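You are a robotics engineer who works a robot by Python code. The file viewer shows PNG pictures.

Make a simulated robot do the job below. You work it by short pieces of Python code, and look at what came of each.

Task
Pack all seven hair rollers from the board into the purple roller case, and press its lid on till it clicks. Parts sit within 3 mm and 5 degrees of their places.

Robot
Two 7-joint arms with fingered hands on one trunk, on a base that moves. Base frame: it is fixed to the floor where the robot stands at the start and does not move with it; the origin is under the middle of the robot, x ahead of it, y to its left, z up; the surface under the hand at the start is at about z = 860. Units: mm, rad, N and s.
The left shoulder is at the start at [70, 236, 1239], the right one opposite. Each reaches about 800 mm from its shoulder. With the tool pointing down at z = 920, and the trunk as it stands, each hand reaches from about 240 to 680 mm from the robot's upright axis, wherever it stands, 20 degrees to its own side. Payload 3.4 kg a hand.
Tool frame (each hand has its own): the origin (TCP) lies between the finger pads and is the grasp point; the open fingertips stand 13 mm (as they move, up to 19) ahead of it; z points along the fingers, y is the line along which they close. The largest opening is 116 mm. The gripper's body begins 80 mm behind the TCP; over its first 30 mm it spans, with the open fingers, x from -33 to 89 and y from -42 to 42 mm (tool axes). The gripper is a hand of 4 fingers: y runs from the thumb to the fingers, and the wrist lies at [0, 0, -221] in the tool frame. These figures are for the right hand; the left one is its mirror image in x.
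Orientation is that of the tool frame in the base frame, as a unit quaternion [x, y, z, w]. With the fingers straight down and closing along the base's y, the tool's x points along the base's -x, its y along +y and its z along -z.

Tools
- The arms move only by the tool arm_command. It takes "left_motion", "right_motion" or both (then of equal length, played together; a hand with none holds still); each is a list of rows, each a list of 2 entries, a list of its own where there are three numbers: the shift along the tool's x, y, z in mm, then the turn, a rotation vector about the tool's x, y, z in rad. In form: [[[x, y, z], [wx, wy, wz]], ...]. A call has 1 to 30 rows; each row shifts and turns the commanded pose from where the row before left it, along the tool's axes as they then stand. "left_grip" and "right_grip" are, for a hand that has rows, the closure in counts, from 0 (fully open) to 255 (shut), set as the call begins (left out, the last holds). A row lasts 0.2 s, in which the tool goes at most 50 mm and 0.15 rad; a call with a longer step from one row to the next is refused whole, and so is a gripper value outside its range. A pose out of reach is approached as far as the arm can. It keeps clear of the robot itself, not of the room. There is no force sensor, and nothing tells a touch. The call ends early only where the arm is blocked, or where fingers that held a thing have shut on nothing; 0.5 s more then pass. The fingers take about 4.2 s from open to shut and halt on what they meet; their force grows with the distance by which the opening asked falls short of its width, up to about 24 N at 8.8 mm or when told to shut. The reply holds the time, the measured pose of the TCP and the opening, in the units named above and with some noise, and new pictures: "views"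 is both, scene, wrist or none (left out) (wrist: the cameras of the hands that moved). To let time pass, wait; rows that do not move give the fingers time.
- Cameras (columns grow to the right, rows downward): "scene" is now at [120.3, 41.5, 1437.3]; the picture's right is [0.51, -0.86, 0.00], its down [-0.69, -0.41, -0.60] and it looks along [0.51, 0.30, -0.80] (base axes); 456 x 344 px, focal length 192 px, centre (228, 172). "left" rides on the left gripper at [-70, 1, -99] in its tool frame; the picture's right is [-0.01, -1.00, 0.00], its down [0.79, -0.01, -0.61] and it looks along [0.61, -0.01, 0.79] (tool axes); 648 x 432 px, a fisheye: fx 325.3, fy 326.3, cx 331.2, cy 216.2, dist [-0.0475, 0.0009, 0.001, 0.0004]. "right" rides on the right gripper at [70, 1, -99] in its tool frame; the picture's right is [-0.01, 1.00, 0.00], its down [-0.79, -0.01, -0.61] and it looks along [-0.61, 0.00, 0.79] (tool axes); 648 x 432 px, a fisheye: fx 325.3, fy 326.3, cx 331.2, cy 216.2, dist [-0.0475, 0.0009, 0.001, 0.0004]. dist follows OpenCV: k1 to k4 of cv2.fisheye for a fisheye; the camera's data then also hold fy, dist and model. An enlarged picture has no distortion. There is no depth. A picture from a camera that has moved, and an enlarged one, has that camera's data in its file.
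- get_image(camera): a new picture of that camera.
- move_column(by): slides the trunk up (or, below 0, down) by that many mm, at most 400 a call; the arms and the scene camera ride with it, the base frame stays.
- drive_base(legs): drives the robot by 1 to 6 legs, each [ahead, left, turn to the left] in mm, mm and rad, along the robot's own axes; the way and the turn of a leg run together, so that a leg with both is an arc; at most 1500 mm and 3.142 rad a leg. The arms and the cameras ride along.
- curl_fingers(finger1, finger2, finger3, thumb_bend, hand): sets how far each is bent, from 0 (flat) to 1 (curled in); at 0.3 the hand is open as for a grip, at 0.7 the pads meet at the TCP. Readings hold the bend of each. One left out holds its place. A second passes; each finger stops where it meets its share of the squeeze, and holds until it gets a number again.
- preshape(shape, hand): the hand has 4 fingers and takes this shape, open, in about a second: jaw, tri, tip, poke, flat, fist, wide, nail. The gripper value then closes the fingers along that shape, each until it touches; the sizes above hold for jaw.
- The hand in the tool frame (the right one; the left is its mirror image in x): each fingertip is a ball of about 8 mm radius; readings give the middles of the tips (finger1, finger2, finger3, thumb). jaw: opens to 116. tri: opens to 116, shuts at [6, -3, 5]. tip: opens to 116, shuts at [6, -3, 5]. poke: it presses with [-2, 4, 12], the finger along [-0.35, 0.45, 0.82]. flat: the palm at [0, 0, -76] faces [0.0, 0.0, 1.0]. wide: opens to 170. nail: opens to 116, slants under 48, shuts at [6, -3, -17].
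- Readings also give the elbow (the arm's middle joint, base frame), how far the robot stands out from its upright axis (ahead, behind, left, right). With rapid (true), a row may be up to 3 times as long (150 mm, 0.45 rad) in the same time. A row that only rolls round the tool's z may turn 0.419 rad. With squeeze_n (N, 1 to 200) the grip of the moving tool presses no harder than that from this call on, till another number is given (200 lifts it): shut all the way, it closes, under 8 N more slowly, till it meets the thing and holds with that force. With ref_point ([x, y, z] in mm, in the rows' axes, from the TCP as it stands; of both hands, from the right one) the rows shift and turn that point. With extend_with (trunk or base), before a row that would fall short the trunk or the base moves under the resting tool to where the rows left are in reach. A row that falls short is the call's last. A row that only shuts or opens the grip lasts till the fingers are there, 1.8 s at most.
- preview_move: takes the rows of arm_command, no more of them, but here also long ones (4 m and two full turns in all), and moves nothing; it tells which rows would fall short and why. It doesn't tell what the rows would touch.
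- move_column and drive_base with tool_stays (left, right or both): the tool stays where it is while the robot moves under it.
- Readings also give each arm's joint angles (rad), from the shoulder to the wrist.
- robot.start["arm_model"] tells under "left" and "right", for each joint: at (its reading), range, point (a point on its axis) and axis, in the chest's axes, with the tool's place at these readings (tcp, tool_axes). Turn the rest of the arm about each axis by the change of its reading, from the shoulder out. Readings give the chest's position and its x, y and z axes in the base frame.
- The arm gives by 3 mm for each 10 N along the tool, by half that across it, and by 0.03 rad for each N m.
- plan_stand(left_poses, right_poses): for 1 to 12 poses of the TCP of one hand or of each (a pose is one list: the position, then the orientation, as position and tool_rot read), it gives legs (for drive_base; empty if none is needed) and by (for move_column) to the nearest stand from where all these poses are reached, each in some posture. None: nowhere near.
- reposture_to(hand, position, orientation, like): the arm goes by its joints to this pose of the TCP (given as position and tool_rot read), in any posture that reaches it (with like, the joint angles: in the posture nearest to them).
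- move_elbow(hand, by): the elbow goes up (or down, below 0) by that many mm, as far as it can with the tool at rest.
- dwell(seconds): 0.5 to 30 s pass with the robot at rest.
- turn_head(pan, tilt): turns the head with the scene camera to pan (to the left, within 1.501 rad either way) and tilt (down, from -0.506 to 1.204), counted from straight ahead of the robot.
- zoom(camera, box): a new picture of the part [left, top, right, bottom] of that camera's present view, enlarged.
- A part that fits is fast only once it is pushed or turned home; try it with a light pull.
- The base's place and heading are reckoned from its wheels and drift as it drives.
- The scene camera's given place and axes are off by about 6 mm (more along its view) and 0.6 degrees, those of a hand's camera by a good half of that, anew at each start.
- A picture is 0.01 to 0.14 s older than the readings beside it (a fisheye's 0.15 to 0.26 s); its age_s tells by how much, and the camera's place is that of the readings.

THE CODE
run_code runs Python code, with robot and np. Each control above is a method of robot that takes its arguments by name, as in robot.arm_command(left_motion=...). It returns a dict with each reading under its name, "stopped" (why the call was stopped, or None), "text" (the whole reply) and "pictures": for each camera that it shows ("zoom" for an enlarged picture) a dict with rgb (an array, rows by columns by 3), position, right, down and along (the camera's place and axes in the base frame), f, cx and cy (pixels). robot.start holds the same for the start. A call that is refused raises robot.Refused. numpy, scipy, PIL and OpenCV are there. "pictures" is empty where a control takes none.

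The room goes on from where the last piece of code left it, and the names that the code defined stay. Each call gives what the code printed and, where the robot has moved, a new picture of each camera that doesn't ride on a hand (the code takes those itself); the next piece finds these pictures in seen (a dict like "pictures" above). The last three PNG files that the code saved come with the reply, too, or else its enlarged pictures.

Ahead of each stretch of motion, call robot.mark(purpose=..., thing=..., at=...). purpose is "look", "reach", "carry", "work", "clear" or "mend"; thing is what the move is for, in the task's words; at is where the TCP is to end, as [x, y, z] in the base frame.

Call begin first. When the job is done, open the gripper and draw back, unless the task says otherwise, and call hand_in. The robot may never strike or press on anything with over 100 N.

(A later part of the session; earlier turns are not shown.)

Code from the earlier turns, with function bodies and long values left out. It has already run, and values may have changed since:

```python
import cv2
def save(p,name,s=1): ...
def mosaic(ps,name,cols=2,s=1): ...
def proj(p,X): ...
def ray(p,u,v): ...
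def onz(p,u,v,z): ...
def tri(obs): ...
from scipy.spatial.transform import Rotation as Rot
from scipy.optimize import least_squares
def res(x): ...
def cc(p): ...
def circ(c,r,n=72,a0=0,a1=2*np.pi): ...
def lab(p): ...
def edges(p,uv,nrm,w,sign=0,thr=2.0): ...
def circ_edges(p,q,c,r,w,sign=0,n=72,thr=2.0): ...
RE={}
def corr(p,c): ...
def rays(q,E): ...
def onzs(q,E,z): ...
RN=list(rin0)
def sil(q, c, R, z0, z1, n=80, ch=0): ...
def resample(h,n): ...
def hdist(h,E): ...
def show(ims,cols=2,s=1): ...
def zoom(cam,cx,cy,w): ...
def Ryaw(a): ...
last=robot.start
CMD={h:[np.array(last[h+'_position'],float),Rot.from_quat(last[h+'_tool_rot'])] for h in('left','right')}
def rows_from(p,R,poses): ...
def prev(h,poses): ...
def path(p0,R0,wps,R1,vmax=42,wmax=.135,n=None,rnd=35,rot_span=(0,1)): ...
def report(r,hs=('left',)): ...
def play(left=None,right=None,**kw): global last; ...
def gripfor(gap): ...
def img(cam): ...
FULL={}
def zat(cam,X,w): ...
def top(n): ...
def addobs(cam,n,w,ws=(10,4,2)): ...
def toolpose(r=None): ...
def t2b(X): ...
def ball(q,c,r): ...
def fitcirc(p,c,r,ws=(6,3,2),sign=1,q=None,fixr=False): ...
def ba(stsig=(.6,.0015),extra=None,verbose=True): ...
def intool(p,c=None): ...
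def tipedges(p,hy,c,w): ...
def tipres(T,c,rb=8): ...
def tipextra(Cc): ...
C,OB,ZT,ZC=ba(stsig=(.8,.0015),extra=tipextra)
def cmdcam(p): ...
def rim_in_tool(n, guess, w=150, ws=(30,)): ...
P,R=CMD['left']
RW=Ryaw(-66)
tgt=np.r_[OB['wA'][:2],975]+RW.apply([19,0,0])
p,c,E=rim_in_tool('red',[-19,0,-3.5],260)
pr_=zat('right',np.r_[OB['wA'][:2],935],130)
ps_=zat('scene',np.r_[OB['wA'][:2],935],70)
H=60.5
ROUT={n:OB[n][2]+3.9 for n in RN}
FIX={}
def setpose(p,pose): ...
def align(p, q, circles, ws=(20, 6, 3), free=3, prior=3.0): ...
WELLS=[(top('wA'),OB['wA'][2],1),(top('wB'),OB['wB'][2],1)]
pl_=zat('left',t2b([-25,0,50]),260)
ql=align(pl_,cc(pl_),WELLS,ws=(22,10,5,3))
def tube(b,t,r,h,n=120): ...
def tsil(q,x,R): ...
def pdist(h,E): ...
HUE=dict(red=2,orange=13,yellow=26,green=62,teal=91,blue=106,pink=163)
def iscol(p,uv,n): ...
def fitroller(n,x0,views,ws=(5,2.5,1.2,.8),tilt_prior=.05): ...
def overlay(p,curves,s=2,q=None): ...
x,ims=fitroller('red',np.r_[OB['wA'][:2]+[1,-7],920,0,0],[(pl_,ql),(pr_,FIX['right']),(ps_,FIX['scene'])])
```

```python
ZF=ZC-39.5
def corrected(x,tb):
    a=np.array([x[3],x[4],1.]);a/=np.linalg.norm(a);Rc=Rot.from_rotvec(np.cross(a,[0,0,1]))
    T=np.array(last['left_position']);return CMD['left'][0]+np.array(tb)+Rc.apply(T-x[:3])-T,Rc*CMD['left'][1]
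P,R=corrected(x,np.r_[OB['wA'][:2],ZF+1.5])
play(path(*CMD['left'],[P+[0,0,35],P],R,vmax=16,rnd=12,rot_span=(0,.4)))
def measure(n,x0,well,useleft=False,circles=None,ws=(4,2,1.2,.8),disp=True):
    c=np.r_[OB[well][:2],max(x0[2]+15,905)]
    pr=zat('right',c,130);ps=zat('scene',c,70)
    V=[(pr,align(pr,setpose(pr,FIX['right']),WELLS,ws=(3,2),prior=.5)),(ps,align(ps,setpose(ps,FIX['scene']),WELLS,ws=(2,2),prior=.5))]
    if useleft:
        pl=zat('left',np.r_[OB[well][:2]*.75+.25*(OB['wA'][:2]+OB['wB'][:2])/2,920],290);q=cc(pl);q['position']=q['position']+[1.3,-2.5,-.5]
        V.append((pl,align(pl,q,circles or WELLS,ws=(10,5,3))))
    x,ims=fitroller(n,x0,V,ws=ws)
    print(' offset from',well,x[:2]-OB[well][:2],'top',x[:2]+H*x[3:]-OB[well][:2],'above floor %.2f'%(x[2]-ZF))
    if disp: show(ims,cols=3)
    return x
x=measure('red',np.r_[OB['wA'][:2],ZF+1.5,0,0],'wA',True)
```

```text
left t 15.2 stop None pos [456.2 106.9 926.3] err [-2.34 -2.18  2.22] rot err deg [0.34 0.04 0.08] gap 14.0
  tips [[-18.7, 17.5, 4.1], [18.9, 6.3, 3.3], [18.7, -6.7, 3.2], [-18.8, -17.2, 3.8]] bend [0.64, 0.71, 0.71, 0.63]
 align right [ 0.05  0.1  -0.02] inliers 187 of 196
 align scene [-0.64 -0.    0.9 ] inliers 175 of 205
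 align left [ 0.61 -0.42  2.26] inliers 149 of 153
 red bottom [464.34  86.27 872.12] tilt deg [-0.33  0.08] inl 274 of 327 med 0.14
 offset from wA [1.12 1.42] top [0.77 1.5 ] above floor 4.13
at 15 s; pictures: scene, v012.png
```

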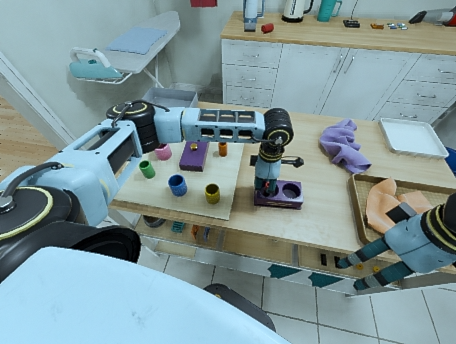

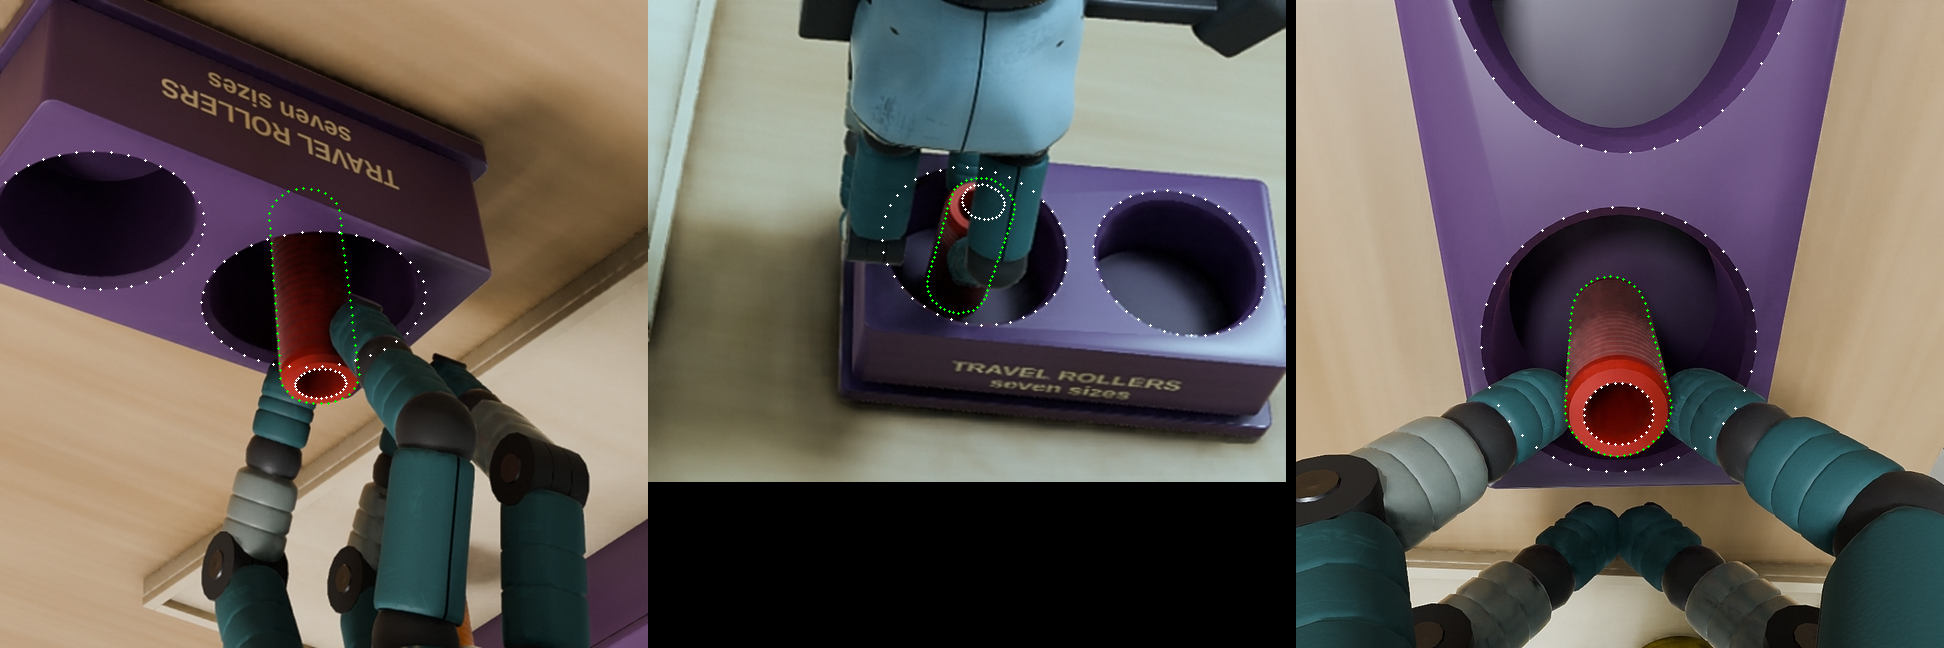

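```python
x1=measure('red',x,'wA',True,disp=False)
x2=measure('red',x,'wA',False,disp=False)
print(robot.get_image(camera='left')['pictures']['left']['position'],FULL['left',last['clock']]['position'])
```

```text
align right [ 0.04  0.09 -0.01] inliers 187 of 197
 align scene [-0.61 -0.    0.85] inliers 175 of 203
 align left [ 0.6  -0.42  2.26] inliers 148 of 153
 red bottom [464.37  86.32 872.11] tilt deg [-0.36  0.05] inl 273 of 325 med 0.14
 offset from wA [1.15 1.46] top [0.77 1.51] above floor 4.13
 align right [ 0.06  0.12 -0.04] inliers 188 of 196
 align scene [-0.77  0.    1.07] inliers 178 of 205
 red bottom [464.97  86.84 871.94] tilt deg [-0.86 -0.33] inl 131 of 142 med 0.08
 offset from wA [1.75 1.98] top [0.85 1.63] above floor 3.95
[ 487.3   46.1 1025.4] [ 487.3   46.1 1025.4]
at 15 s; pictures: 083_zoom.png, 084_zoom.png, 085_zoom.png
```

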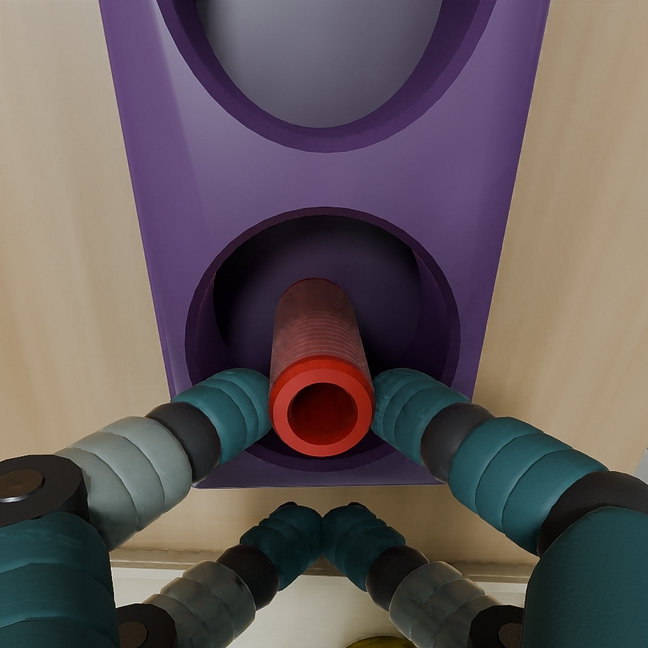

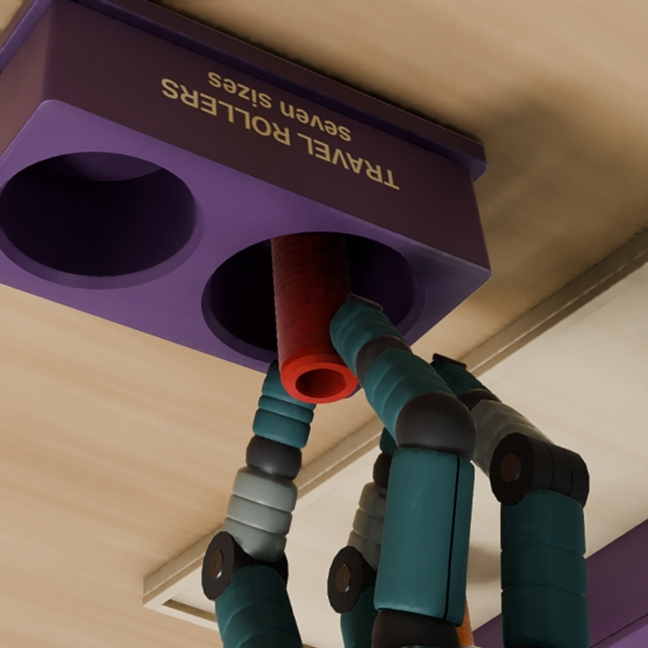

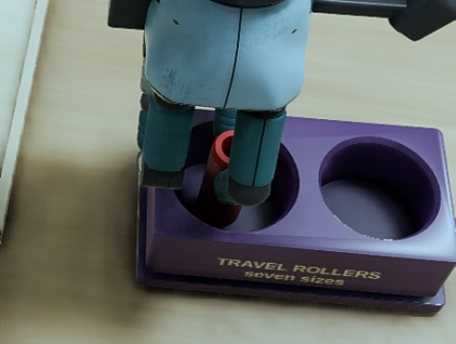

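```python
p,c,E=rim_in_tool('red',[-19,0,-3.5],260)
pl2=zat('left',np.r_[(OB['wA'][:2]+OB['wB'][:2])/2,900],290);q=cc(pl2);q['position']=q['position']+[1.9,-2.9,1.7]
q2=align(pl2,q,WELLS,ws=(6,3,2))
for p_,q_ in((pl_,ql),(pl2,q2)):
    qt=intool(p_);Rt=np.c_[q_['right'],q_['down'],q_['along']]@np.c_[qt['right'],qt['down'],qt['along']].T
    print('TCP by picture',q_['position']-Rt@qt['position'])
ims=[]
for p_,q_ in((pl2,q2),(pr_,FIX['right'])):
    d=dict(p_);d['rgb']=(255*(d['rgb']/255.)**.5).astype(np.uint8)
    ims.append(overlay(d,[circ([*OB[n][:2],ZF],OB[n][2]-1.5,40) for n in('wA','wB')]+[circ(top(n),OB[n][2],40) for n in('wA','wB')],s=1.5,q=q_))
show(ims)
```

```text
red rim in tool [-19.95  -0.4   -3.5 ] r 7.19 71 by size [-20.79  -0.39  -5.04]
 align left [ 0.02 -0.03  0.05] inliers 148 of 148
TCP by picture [452.11  96.3  976.99]
TCP by picture [456.02 105.   928.47]
at 15 s; pictures: v013.png
```

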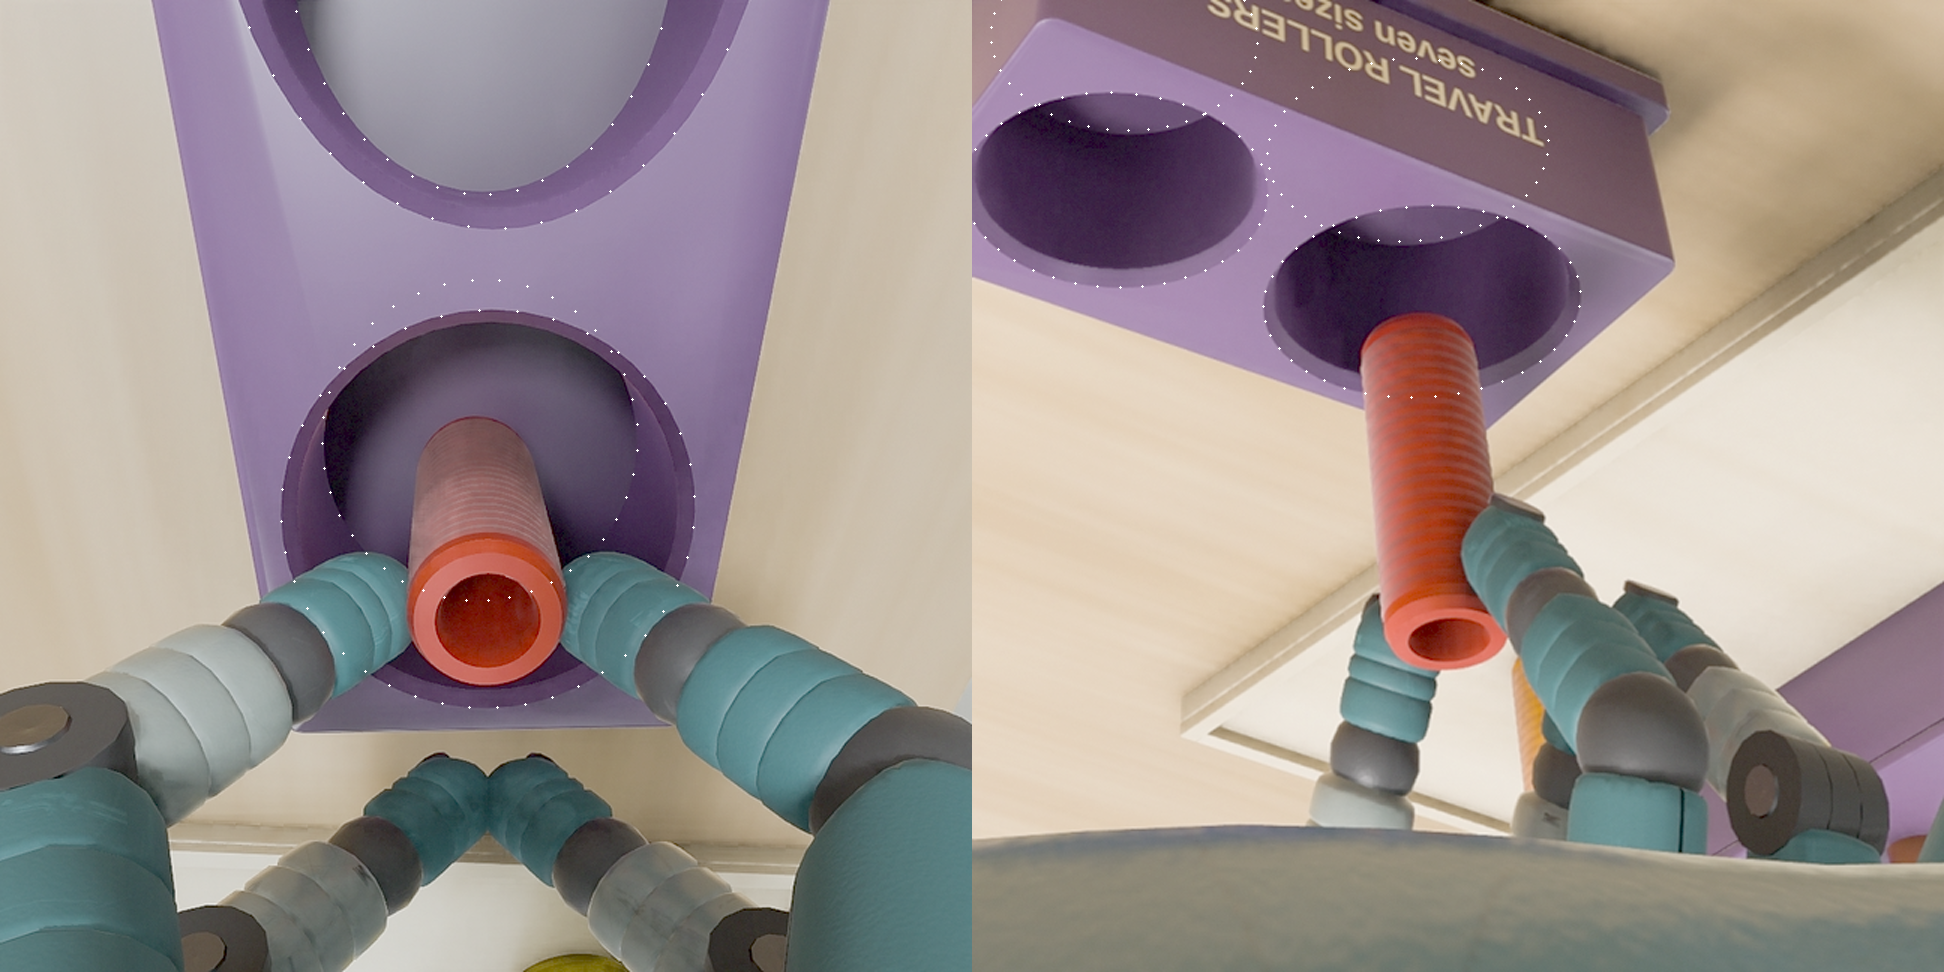

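```python
P,R=CMD['left'];P=P+[-.9,-1.45,-3.6]
play([(P+[0,0,1.2],R),(P,R),(P,R)])
x=measure('red',np.r_[OB['wA'][:2],ZF+.5,0,0],'wA',True)
p,c,E=rim_in_tool('red',[-19,0,-3.5],260)
```

```text
left t 16.2 stop None pos [455.9 107.3 923.8] err [-1.74 -0.33  3.32] rot err deg [ 0.25 -0.3   0.18] gap 13.6
  tips [[-19.4, 15.9, 3.5], [18.8, 6.0, 2.2], [18.5, -6.1, 4.0], [-17.8, -16.4, 4.6]] bend [0.65, 0.71, 0.71, 0.63]
 align right [-0.11  0.33 -0.13] inliers 167 of 179
 align scene [-0.72  0.09  0.71] inliers 182 of 207
 align left [ 0.79  0.82 -0.18] inliers 145 of 151
 red bottom [463.85  86.61 869.23] tilt deg [-0.04 -0.69] inl 312 of 378 med 0.18
 offset from wA [0.63 1.75] top [0.59 1.03] above floor 1.24
red rim in tool [-18.95  -0.75  -3.5 ] r 7.45 72 by size [-21.67  -0.7   -8.37]
at 16 s; pictures: scene, v014.png
```

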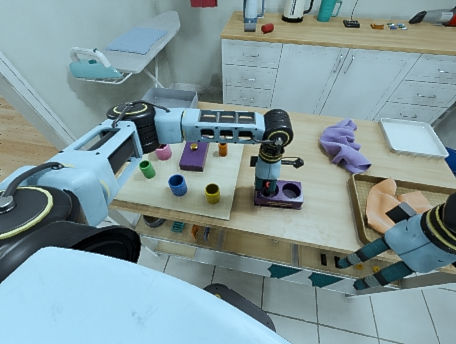

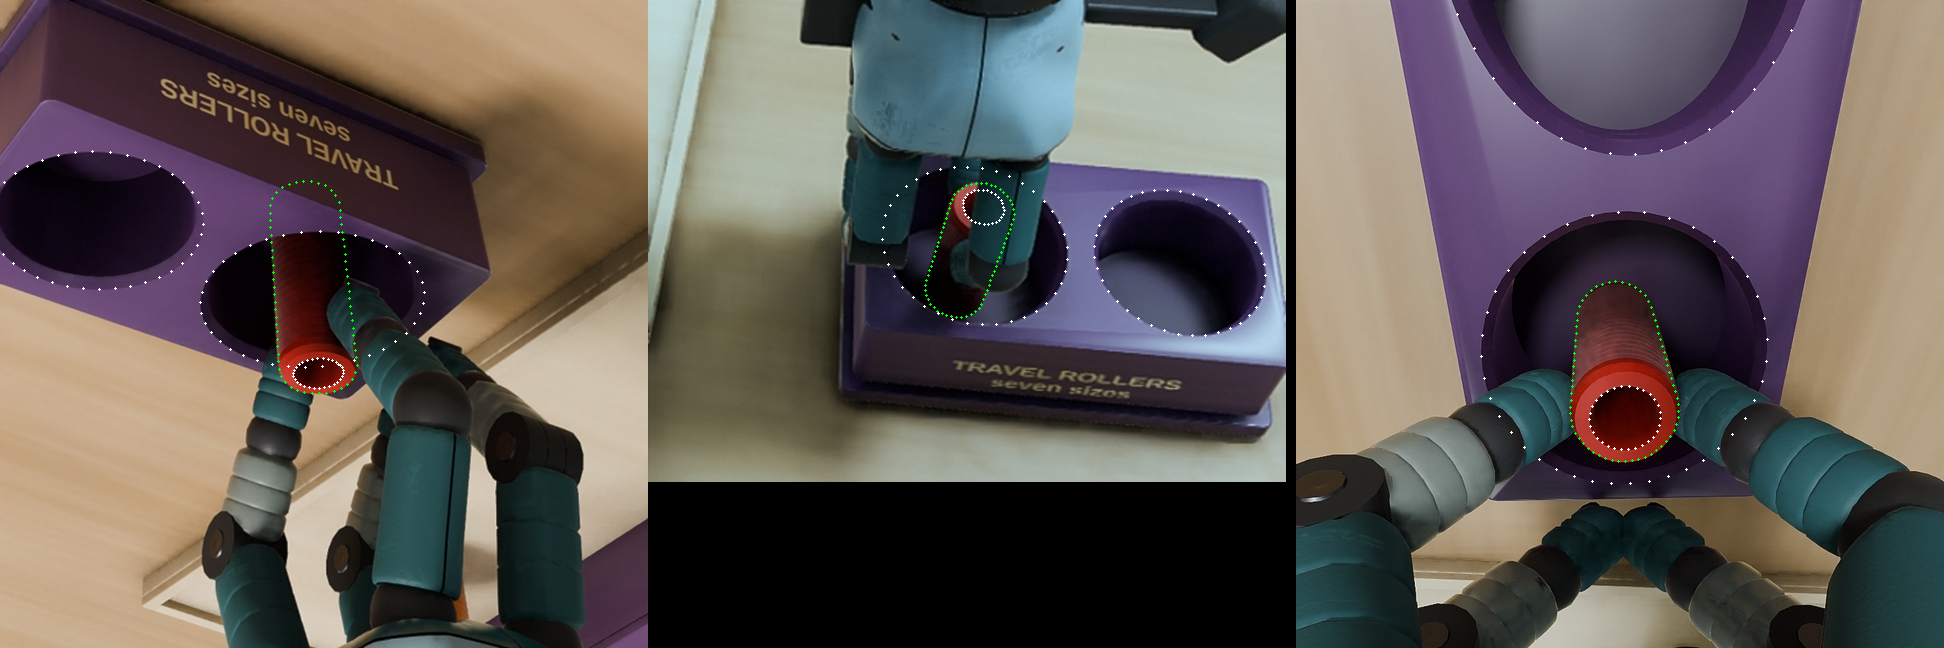

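```python
P,R=CMD['left'];P=P+[0,0,2.6]
play([(P,R)]*3)
x=measure('red',np.r_[OB['wA'][:2],ZF+1.5,0,0],'wA',True)
p,c,E=rim_in_tool('red',[-19,0,-3.5],260)
```

```text
left t 17.1 stop None pos [455.9 106.7 924.7] err [-1.74 -0.93  1.62] rot err deg [ 0.37 -0.12 -0.08] gap 13.8
  tips [[-18.5, 16.9, 3.9], [18.8, 6.0, 2.2], [18.5, -6.1, 4.0], [-18.4, -17.0, 4.4]] bend [0.64, 0.71, 0.71, 0.63]
 align right [ 0.15  0.13 -0.16] inliers 177 of 187
 align scene [-0.77 -0.01  0.99] inliers 181 of 201
 align left [-0.18  0.2  -0.56] inliers 146 of 157
 red bottom [463.52  85.59 869.14] tilt deg [ 0.03 -0.32] inl 294 of 353 med 0.17
 offset from wA [0.3  0.74] top [0.34 0.4 ] above floor 1.16
red rim in tool [-19.61  -0.94  -3.5 ] r 7.37 72 by size [-21.73  -0.89  -7.35]
at 17 s; pictures: scene, v015.png
```

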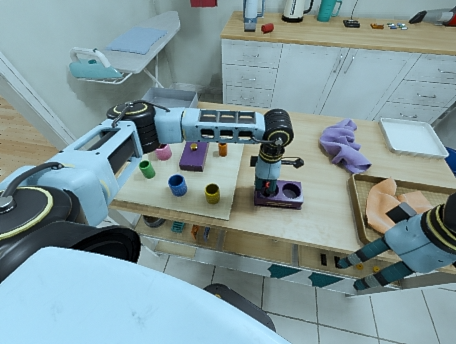

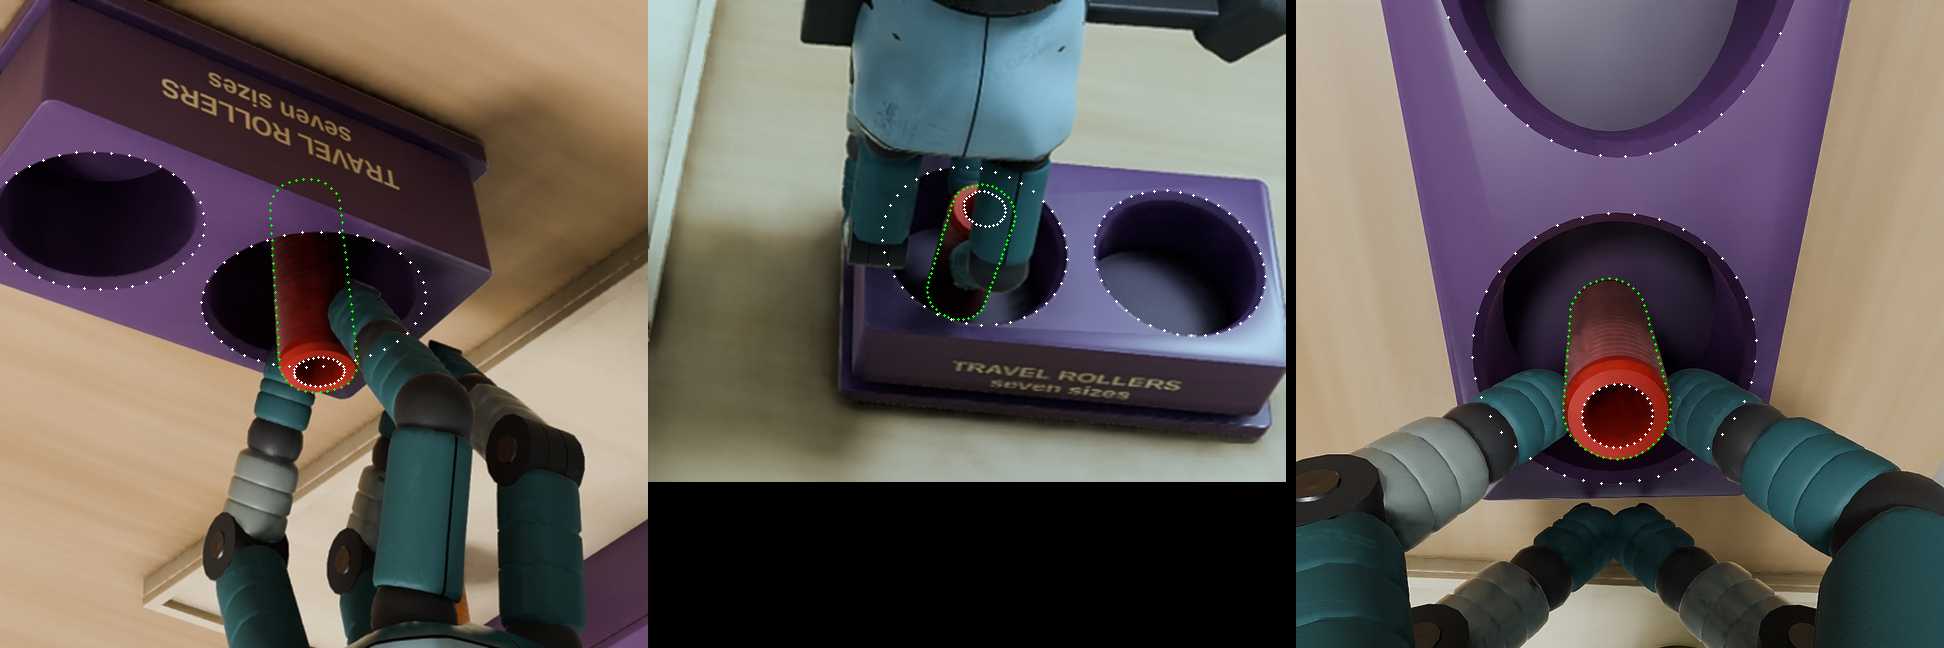

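```python
ZF=869.0
P,R=CMD['left']
robot.mark(purpose='clear',thing='red hair roller',at=(P+[0,0,50]).tolist())
play([(P,R)],left_grip=gripfor(42))
x=measure('red',np.r_[OB['wA'][:2],ZF,0,0],'wA',True,disp=False)
if np.hypot(*(x[:2]-OB['wA'][:2]))<1.6:
    R2=Ryaw(-15);g=np.r_[OB['teal'][:2]+[1.8,-1.3],ZT-3.5]+R2.apply([19,0,0])
    robot.mark(purpose='reach',thing='teal hair roller',at=g.tolist())
    ps=path(P,R,[P+[0,0,70],g+[0,0,70],g+[0,0,28]],R2,rnd=40,rot_span=(.1,.9))
    play(ps+ps[-1:]*1)
    p=zat('left',top('teal'),200);c,r,E,e=fitcirc(p,top('teal')-[0,0,1],10,ws=(25,),q=cmdcam(p));print('teal by hand',c,r,len(E),e,c-top('teal'))
    show([overlay(p,[E],s=1),zat('scene',top('wA'),70)])
```

```text
left t 18.5 stop None pos [456.  106.7 924.7] err [-1.64 -0.93  1.62] rot err deg [ 0.38 -0.11  0.08] gap 42.9
  tips [[-19.5, 29.1, 3.5], [19.0, 29.1, 4.5], [19.1, -27.9, 4.5], [-18.9, -28.6, 4.0]] bend [0.56, 0.56, 0.56, 0.55]
 align right [ 0.03  0.23 -0.08] inliers 183 of 189
 align scene [-0.28  0.    0.42] inliers 171 of 189
 align left [-0.49  0.43 -0.51] inliers 159 of 162
 red bottom [463.56  86.07 869.01] tilt deg [-0.35 -0.36] inl 291 of 367 med 0.15
 offset from wA [0.34 1.21] top [-0.03  0.83] above floor 0.01
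left t 22.5 stop None pos [464.4 591.1 951.1] err [-0.75 -1.41 -1.01] rot err deg [-0.    0.   -0.06] gap 43.4
  tips [[-19.5, 29.1, 3.5], [19.0, 29.1, 4.5], [19.0, -28.9, 5.1], [-18.9, -28.6, 4.0]] bend [0.56, 0.56, 0.56, 0.55]
numpy/_core/fromnumeric.py:3860: RuntimeWarning: Mean of empty slice.
  return _methods._mean(a, axis=axis, dtype=dtype,
numpy/_core/_methods.py:144: RuntimeWarning: invalid value encountered in scalar divide
  ret = ret.dtype.type(ret / rcount)
teal by hand [476.03 593.75 926.61] 10.0 0 nan [-5.67  4.86 -1.  ]
at 23 s; pictures: scene, v016.png
```

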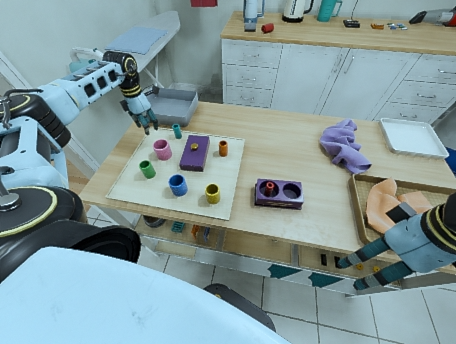

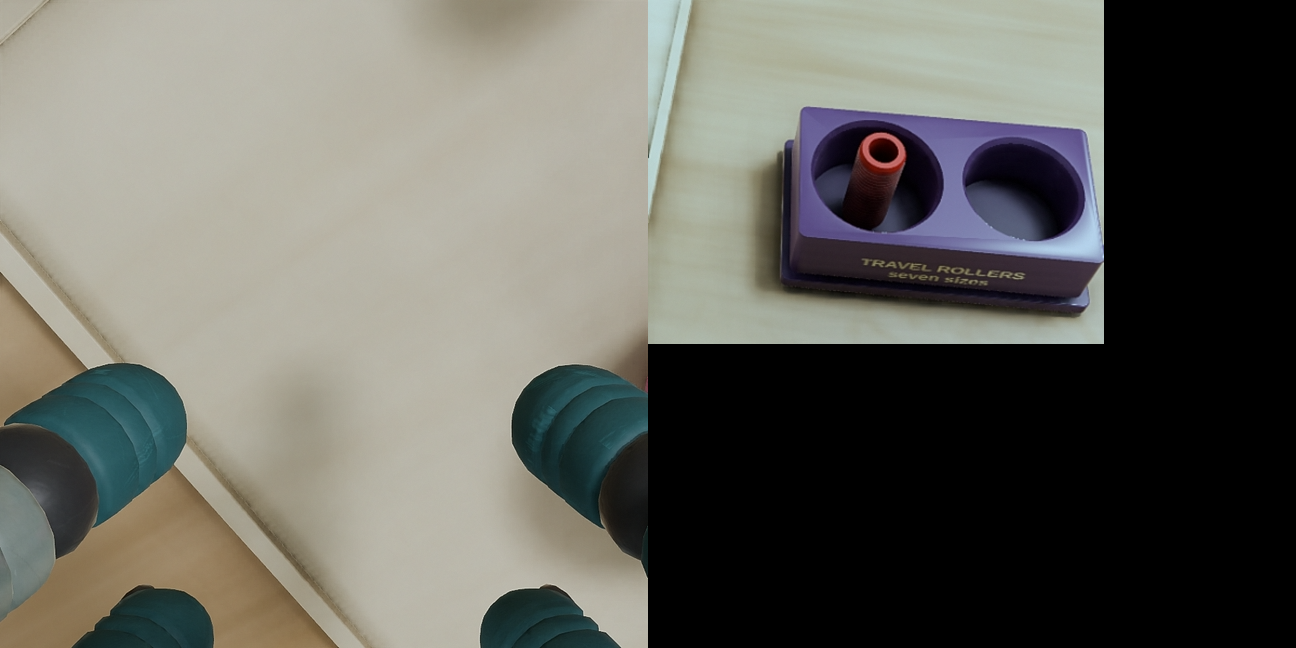

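```python
a=zoom('scene',180,148,100);b=img('left')
q=cc(a);g=onz(cc(img('scene')),176,125,ZT);print(g)
p=zat('scene',g,76);c,r,E,e=fitcirc(p,g,10,ws=(12,));print('teal',c,r,len(E),e)
tealnew=c
for n in ('wA','wB','yellow','blue','green','pink','orange'):
    p=zat('scene',top(n),76);c,r,E,e=fitcirc(p,top(n),OB[n][2],ws=(5,));print(n,c-top(n),len(E))
show([overlay(a,[circ(tealnew,10,20)],2),overlay(b,[],1.5)])
```

```text
[541.31 520.03 927.61]
teal [536.79 520.19 927.61] 9.968753175778524 72 0.011827435127642616
wA [ 0.08 -0.05  0.  ] 72
wB [ 0.   -0.07  0.  ] 68
yellow [-0.01 -0.06  0.  ] 72
blue [ 0.02 -0.04  0.  ] 72
green [ 0.02 -0.06  0.  ] 72
pink [ 0.06 -0.07  0.  ] 72
orange [ 0.07 -0.08  0.  ] 72
at 23 s; pictures: v017.png
```

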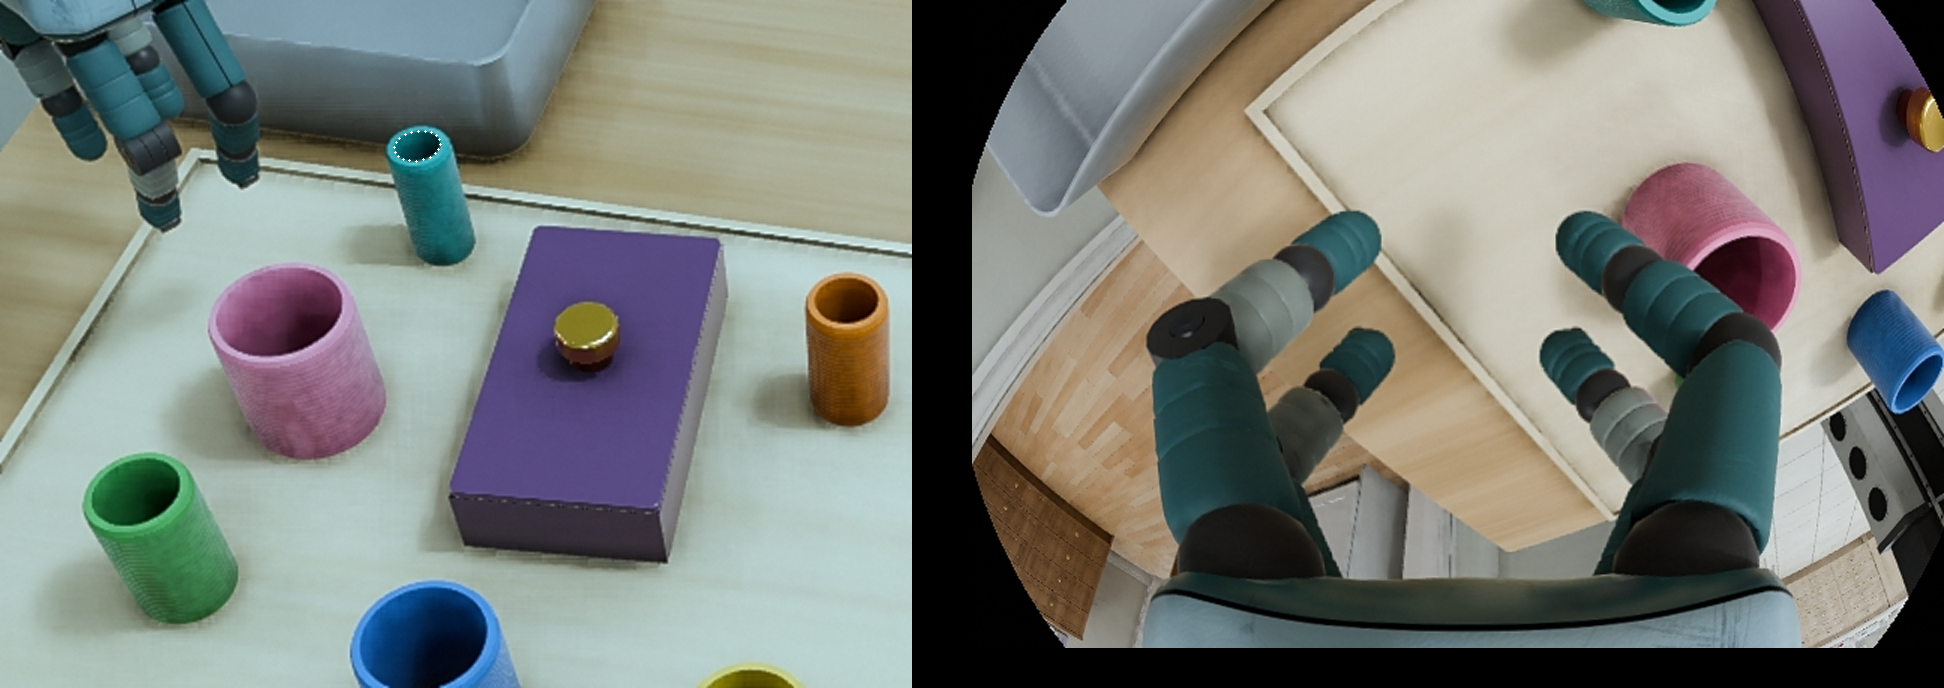

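```python
for k in [k for k in RE if k[0] in('teal','red')]: del RE[k]
OB['teal'][:2]=tealnew[:2]
P,R=CMD['left'];R2=Ryaw(-25);g=np.r_[OB['teal'][:2]+[.8,.8],ZT-3.5]+R2.apply([19,0,0])
robot.mark(purpose='reach',thing='teal hair roller',at=g.tolist())
ps=path(P,R,[g+[0,0,36],g+[0,0,24]],R2,rnd=25,vmax=32)
play(ps+ps[-1:],left_grip=gripfor(46))
def rim_in_tool(n,guess,w=200,ws=(25,)):
    p=zat('left',t2b(guess),w);q=intool(p);g=np.array(guess,float)
    c,r,E,e=fitcirc(p,g,OB[n][2],ws=ws,q=q)
    c2=q['position']+(c-q['position'])*(OB[n][2]+.15)/r
    print(n,'expected',g,'rim in tool',c,'r %.2f'%r,len(E),'by size',c2)
    return p,c,E,c2
def b2t(X):
    p,R=toolpose();return R.inv().apply(np.array(X)-p)
p,c,E,c2=rim_in_tool('teal',b2t(top('teal')))
show([overlay(p,[E],s=1)])
```

```text
left t 24.6 stop None pos [520.8 527.6 948. ] err [ 0.43 -1.42 -0.11] rot err deg [ 0.14  0.09 -0.07] gap 46.5
  tips [[-19.2, 31.6, 4.6], [19.2, 29.8, 4.1], [19.3, -30.6, 4.9], [-19.1, -31.1, 3.1]] bend [0.54, 0.55, 0.54, 0.54]
teal expected [-17.67   0.03  20.34] rim in tool [-19.78  -1.63  20.34] r 10.21 69 by size [-19.88  -1.63  20.12]
at 25 s; pictures: scene, v018.png
```

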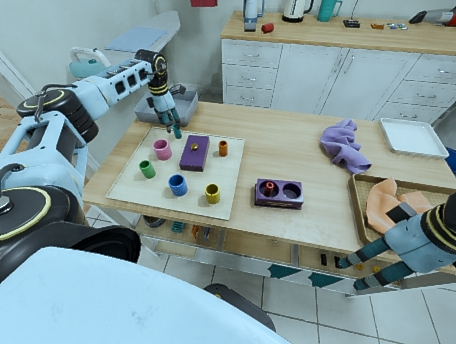

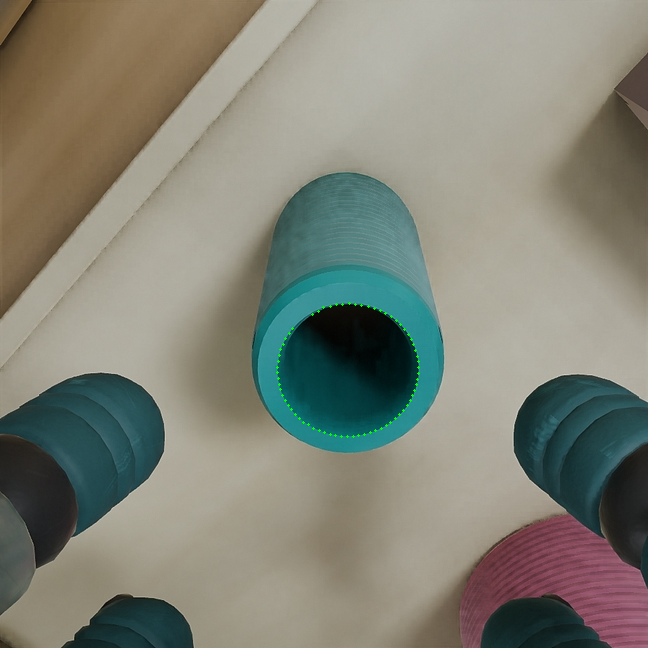

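```python
def descend_grip(n,c,goal,sq=8):
    P,R=CMD['left'];g=P+R.apply(np.array(c)-goal)
    ps=path(P,R,[g+[0,0,14],g],R,vmax=12,rnd=8);play(ps+ps[-1:])
    p,c,E,c2=rim_in_tool(n,goal,w=260);d=c-goal
    if len(E)<40 or np.hypot(d[0],d[1])>2.5:
        show([overlay(p,[E],s=1)]);raise RuntimeError('not where expected')
    play([(g+R.apply([d[0]*.5,d[1],0]),R)]*2,left_grip=255,squeeze_n=sq)
    p,c,E,c2=rim_in_tool(n,goal,w=260)
    return p,c,E,c2
p,c,E,c2=descend_grip('teal',[-19.8,-1.6,20.2],np.array([-19,-.2,-3.5]))
show([overlay(p,[E],s=1)])
if len(E)>40 and np.hypot(c[0]+19,c[1])<2.5:
    P,R=CMD['left'];tgt=np.r_[OB['wB'][:2]+[1.5,3],945]+RW.apply([19,0,0])
    robot.mark(purpose='carry',thing='teal hair roller',at=[tgt[0],tgt[1],925])
    ps=path(P,R,[P+[0,0,100],[tgt[0],tgt[1],1024],tgt+[0,0,25]],RW,rnd=35,rot_span=(.15,.85))
    play(ps+ps[-1:]*2)
    x=measure('teal',np.r_[OB['wB'][:2],914,0,0],'wB',True,ws=(6,3,1.5,.8))
```

```text
left t 25.5 stop None pos [519.8 526.7 925.1] err [-0.71 -0.71  0.69] rot err deg [ 0.14  0.09 -0.07] gap 46.5
  tips [[-19.2, 31.6, 4.6], [19.2, 29.8, 4.1], [19.3, -30.6, 4.9], [-19.1, -31.1, 3.1]] bend [0.54, 0.55, 0.54, 0.54]
teal expected [-19.   -0.2  -3.5] rim in tool [-19.05   1.68  -3.5 ] r 10.14 70 by size [-18.78   1.69  -3.03]
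left t 26.5 stop None pos [521.2 527.2 925.9] err [-0.12 -1.91  1.49] rot err deg [ 0.11 -0.02 -0.07] gap 26.7
  tips [[-18.0, 22.9, 3.9], [19.4, 21.1, 4.7], [19.0, -19.2, 6.0], [-19.6, -20.6, 3.6]] bend [0.6, 0.61, 0.62, 0.61]
teal expected [-19.   -0.2  -3.5] rim in tool [-18.7   -0.63  -3.5 ] r 10.08 72 by size [-18.11  -0.64  -2.46]
left t 31.9 stop None pos [482.8  37.6 972.1] err [-3.19 -2.38  2.1 ] rot err deg [0.   0.   0.08] gap 0.0
  tips [[-18.7, 8.1, 4.1], [19.0, 6.0, 4.8], [19.6, -6.4, 4.0], [-18.7, -4.8, 5.0]] bend [0.7, 0.71, 0.71, 0.7]
 align right [ 0.17 -0.01 -0.12] inliers 195 of 200
 align scene [-0.44 -0.15 -0.4 ] inliers 171 of 206
 align left [ 1.08  0.42 -0.5 ] inliers 131 of 163
 teal bottom [491.73  15.75 913.24] tilt deg [0.38 2.95] inl 48 of 71 med 0.23
 offset from wB [-0.49 -3.88] top [-0.1  -0.76] above floor 44.24
at 32 s; pictures: scene, v019.png, v020.png
```

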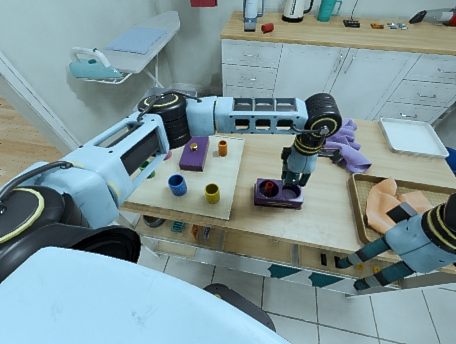

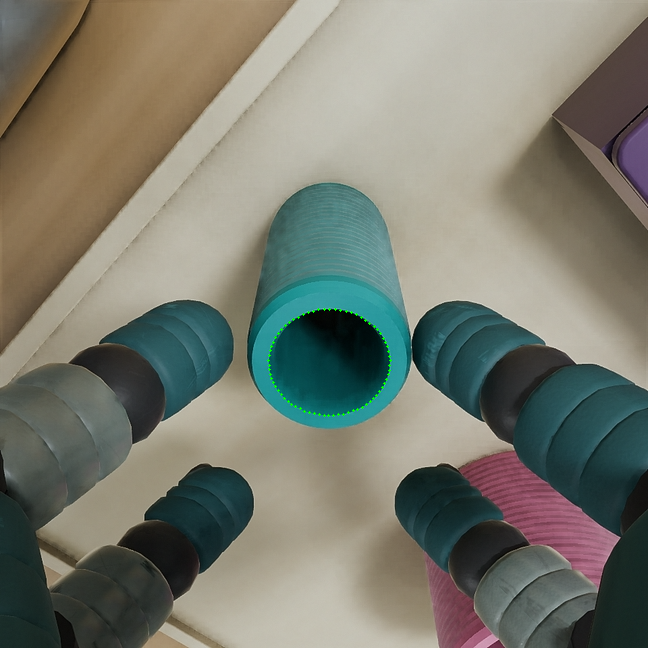

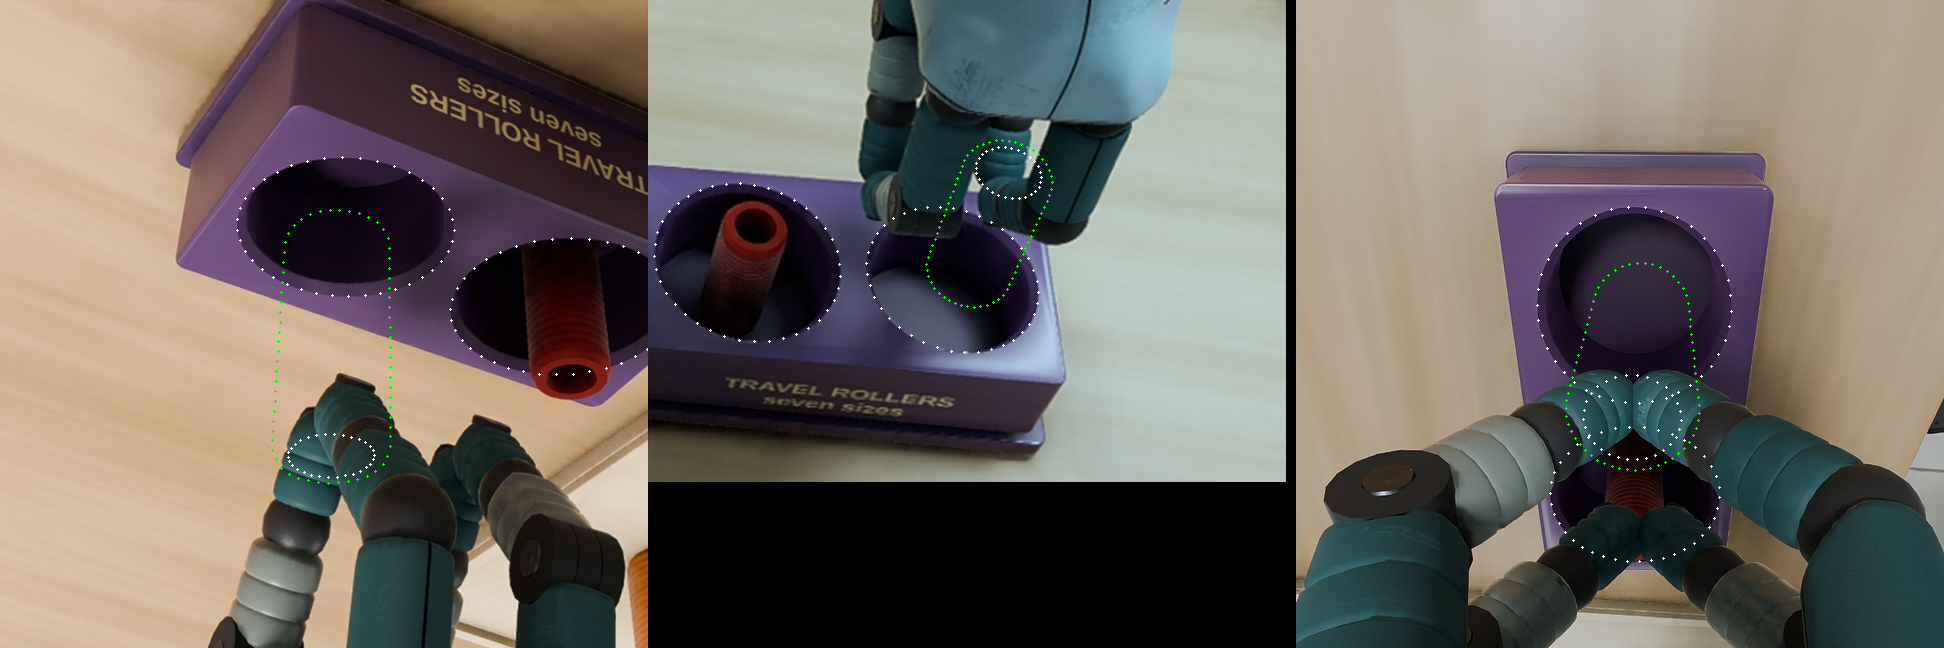

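```python
a=zoom('scene',190,148,120);b=img('left');c_=img('right')
show([overlay(a,[],2),overlay(b,[],1.4),overlay(c_,[],1.4),zat('right',[520,420,900],110)])
print(last['text'])
```

```text
clock: 31.9
left_position: [482.8, 37.6, 972.1]
left_tool_rot: [0.544, 0.839, 0.0, 0.0]
left_finger_gap: 0.0
left_shape: tri
left_bend: [0.7, 0.71, 0.71, 0.7]
left_fingertips: [[-18.7, 8.1, 4.1], [19.0, 6.0, 4.8], [19.6, -6.4, 4.0], [-18.7, -4.8, 5.0]]
left_joint angles: [1.339, 0.351, -1.415, 1.527, -1.796, 1.632, -1.571]
left_elbow: [328.4, 303.8, 1181.2]
right_position: [333.7, -161.6, 1053.1]
right_tool_rot: [-0.462, 0.887, 0.001, 0.001]
right_finger_gap: 116.0
right_shape: jaw
right_bend: [0.3, 0.3, 0.3, 0.3]
right_fingertips: [[19.3, 66.1, 4.9], [-19.2, 66.0, 4.0], [-19.0, -65.3, 4.5], [18.6, -66.0, 5.0]]
right_joint angles: [1.538, 0.997, -1.393, 2.365, -1.48, 1.686, 1.981]
right_elbow: [241.6, -452.4, 1239.7]
left joints allow a turn about the tool's z of: [1.396, -4.712]
trunk travel left (down, up): [-746.0, 194.0]
robot x, y, heading: [-0.9, -1.3, 0.001]
stands out: [540.0, 263.0, 369.0, 516.0]
chest position: [2.6, -1.3, 1237.0]
chest axes: [[1.0, 0.0, -0.0028], [0.0, 1.0, 0.0006], [0.0028, -0.0006, 1.0]]
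head pan, tilt: [0.531, 0.929]
at 32 s; pictures: v021.png
```

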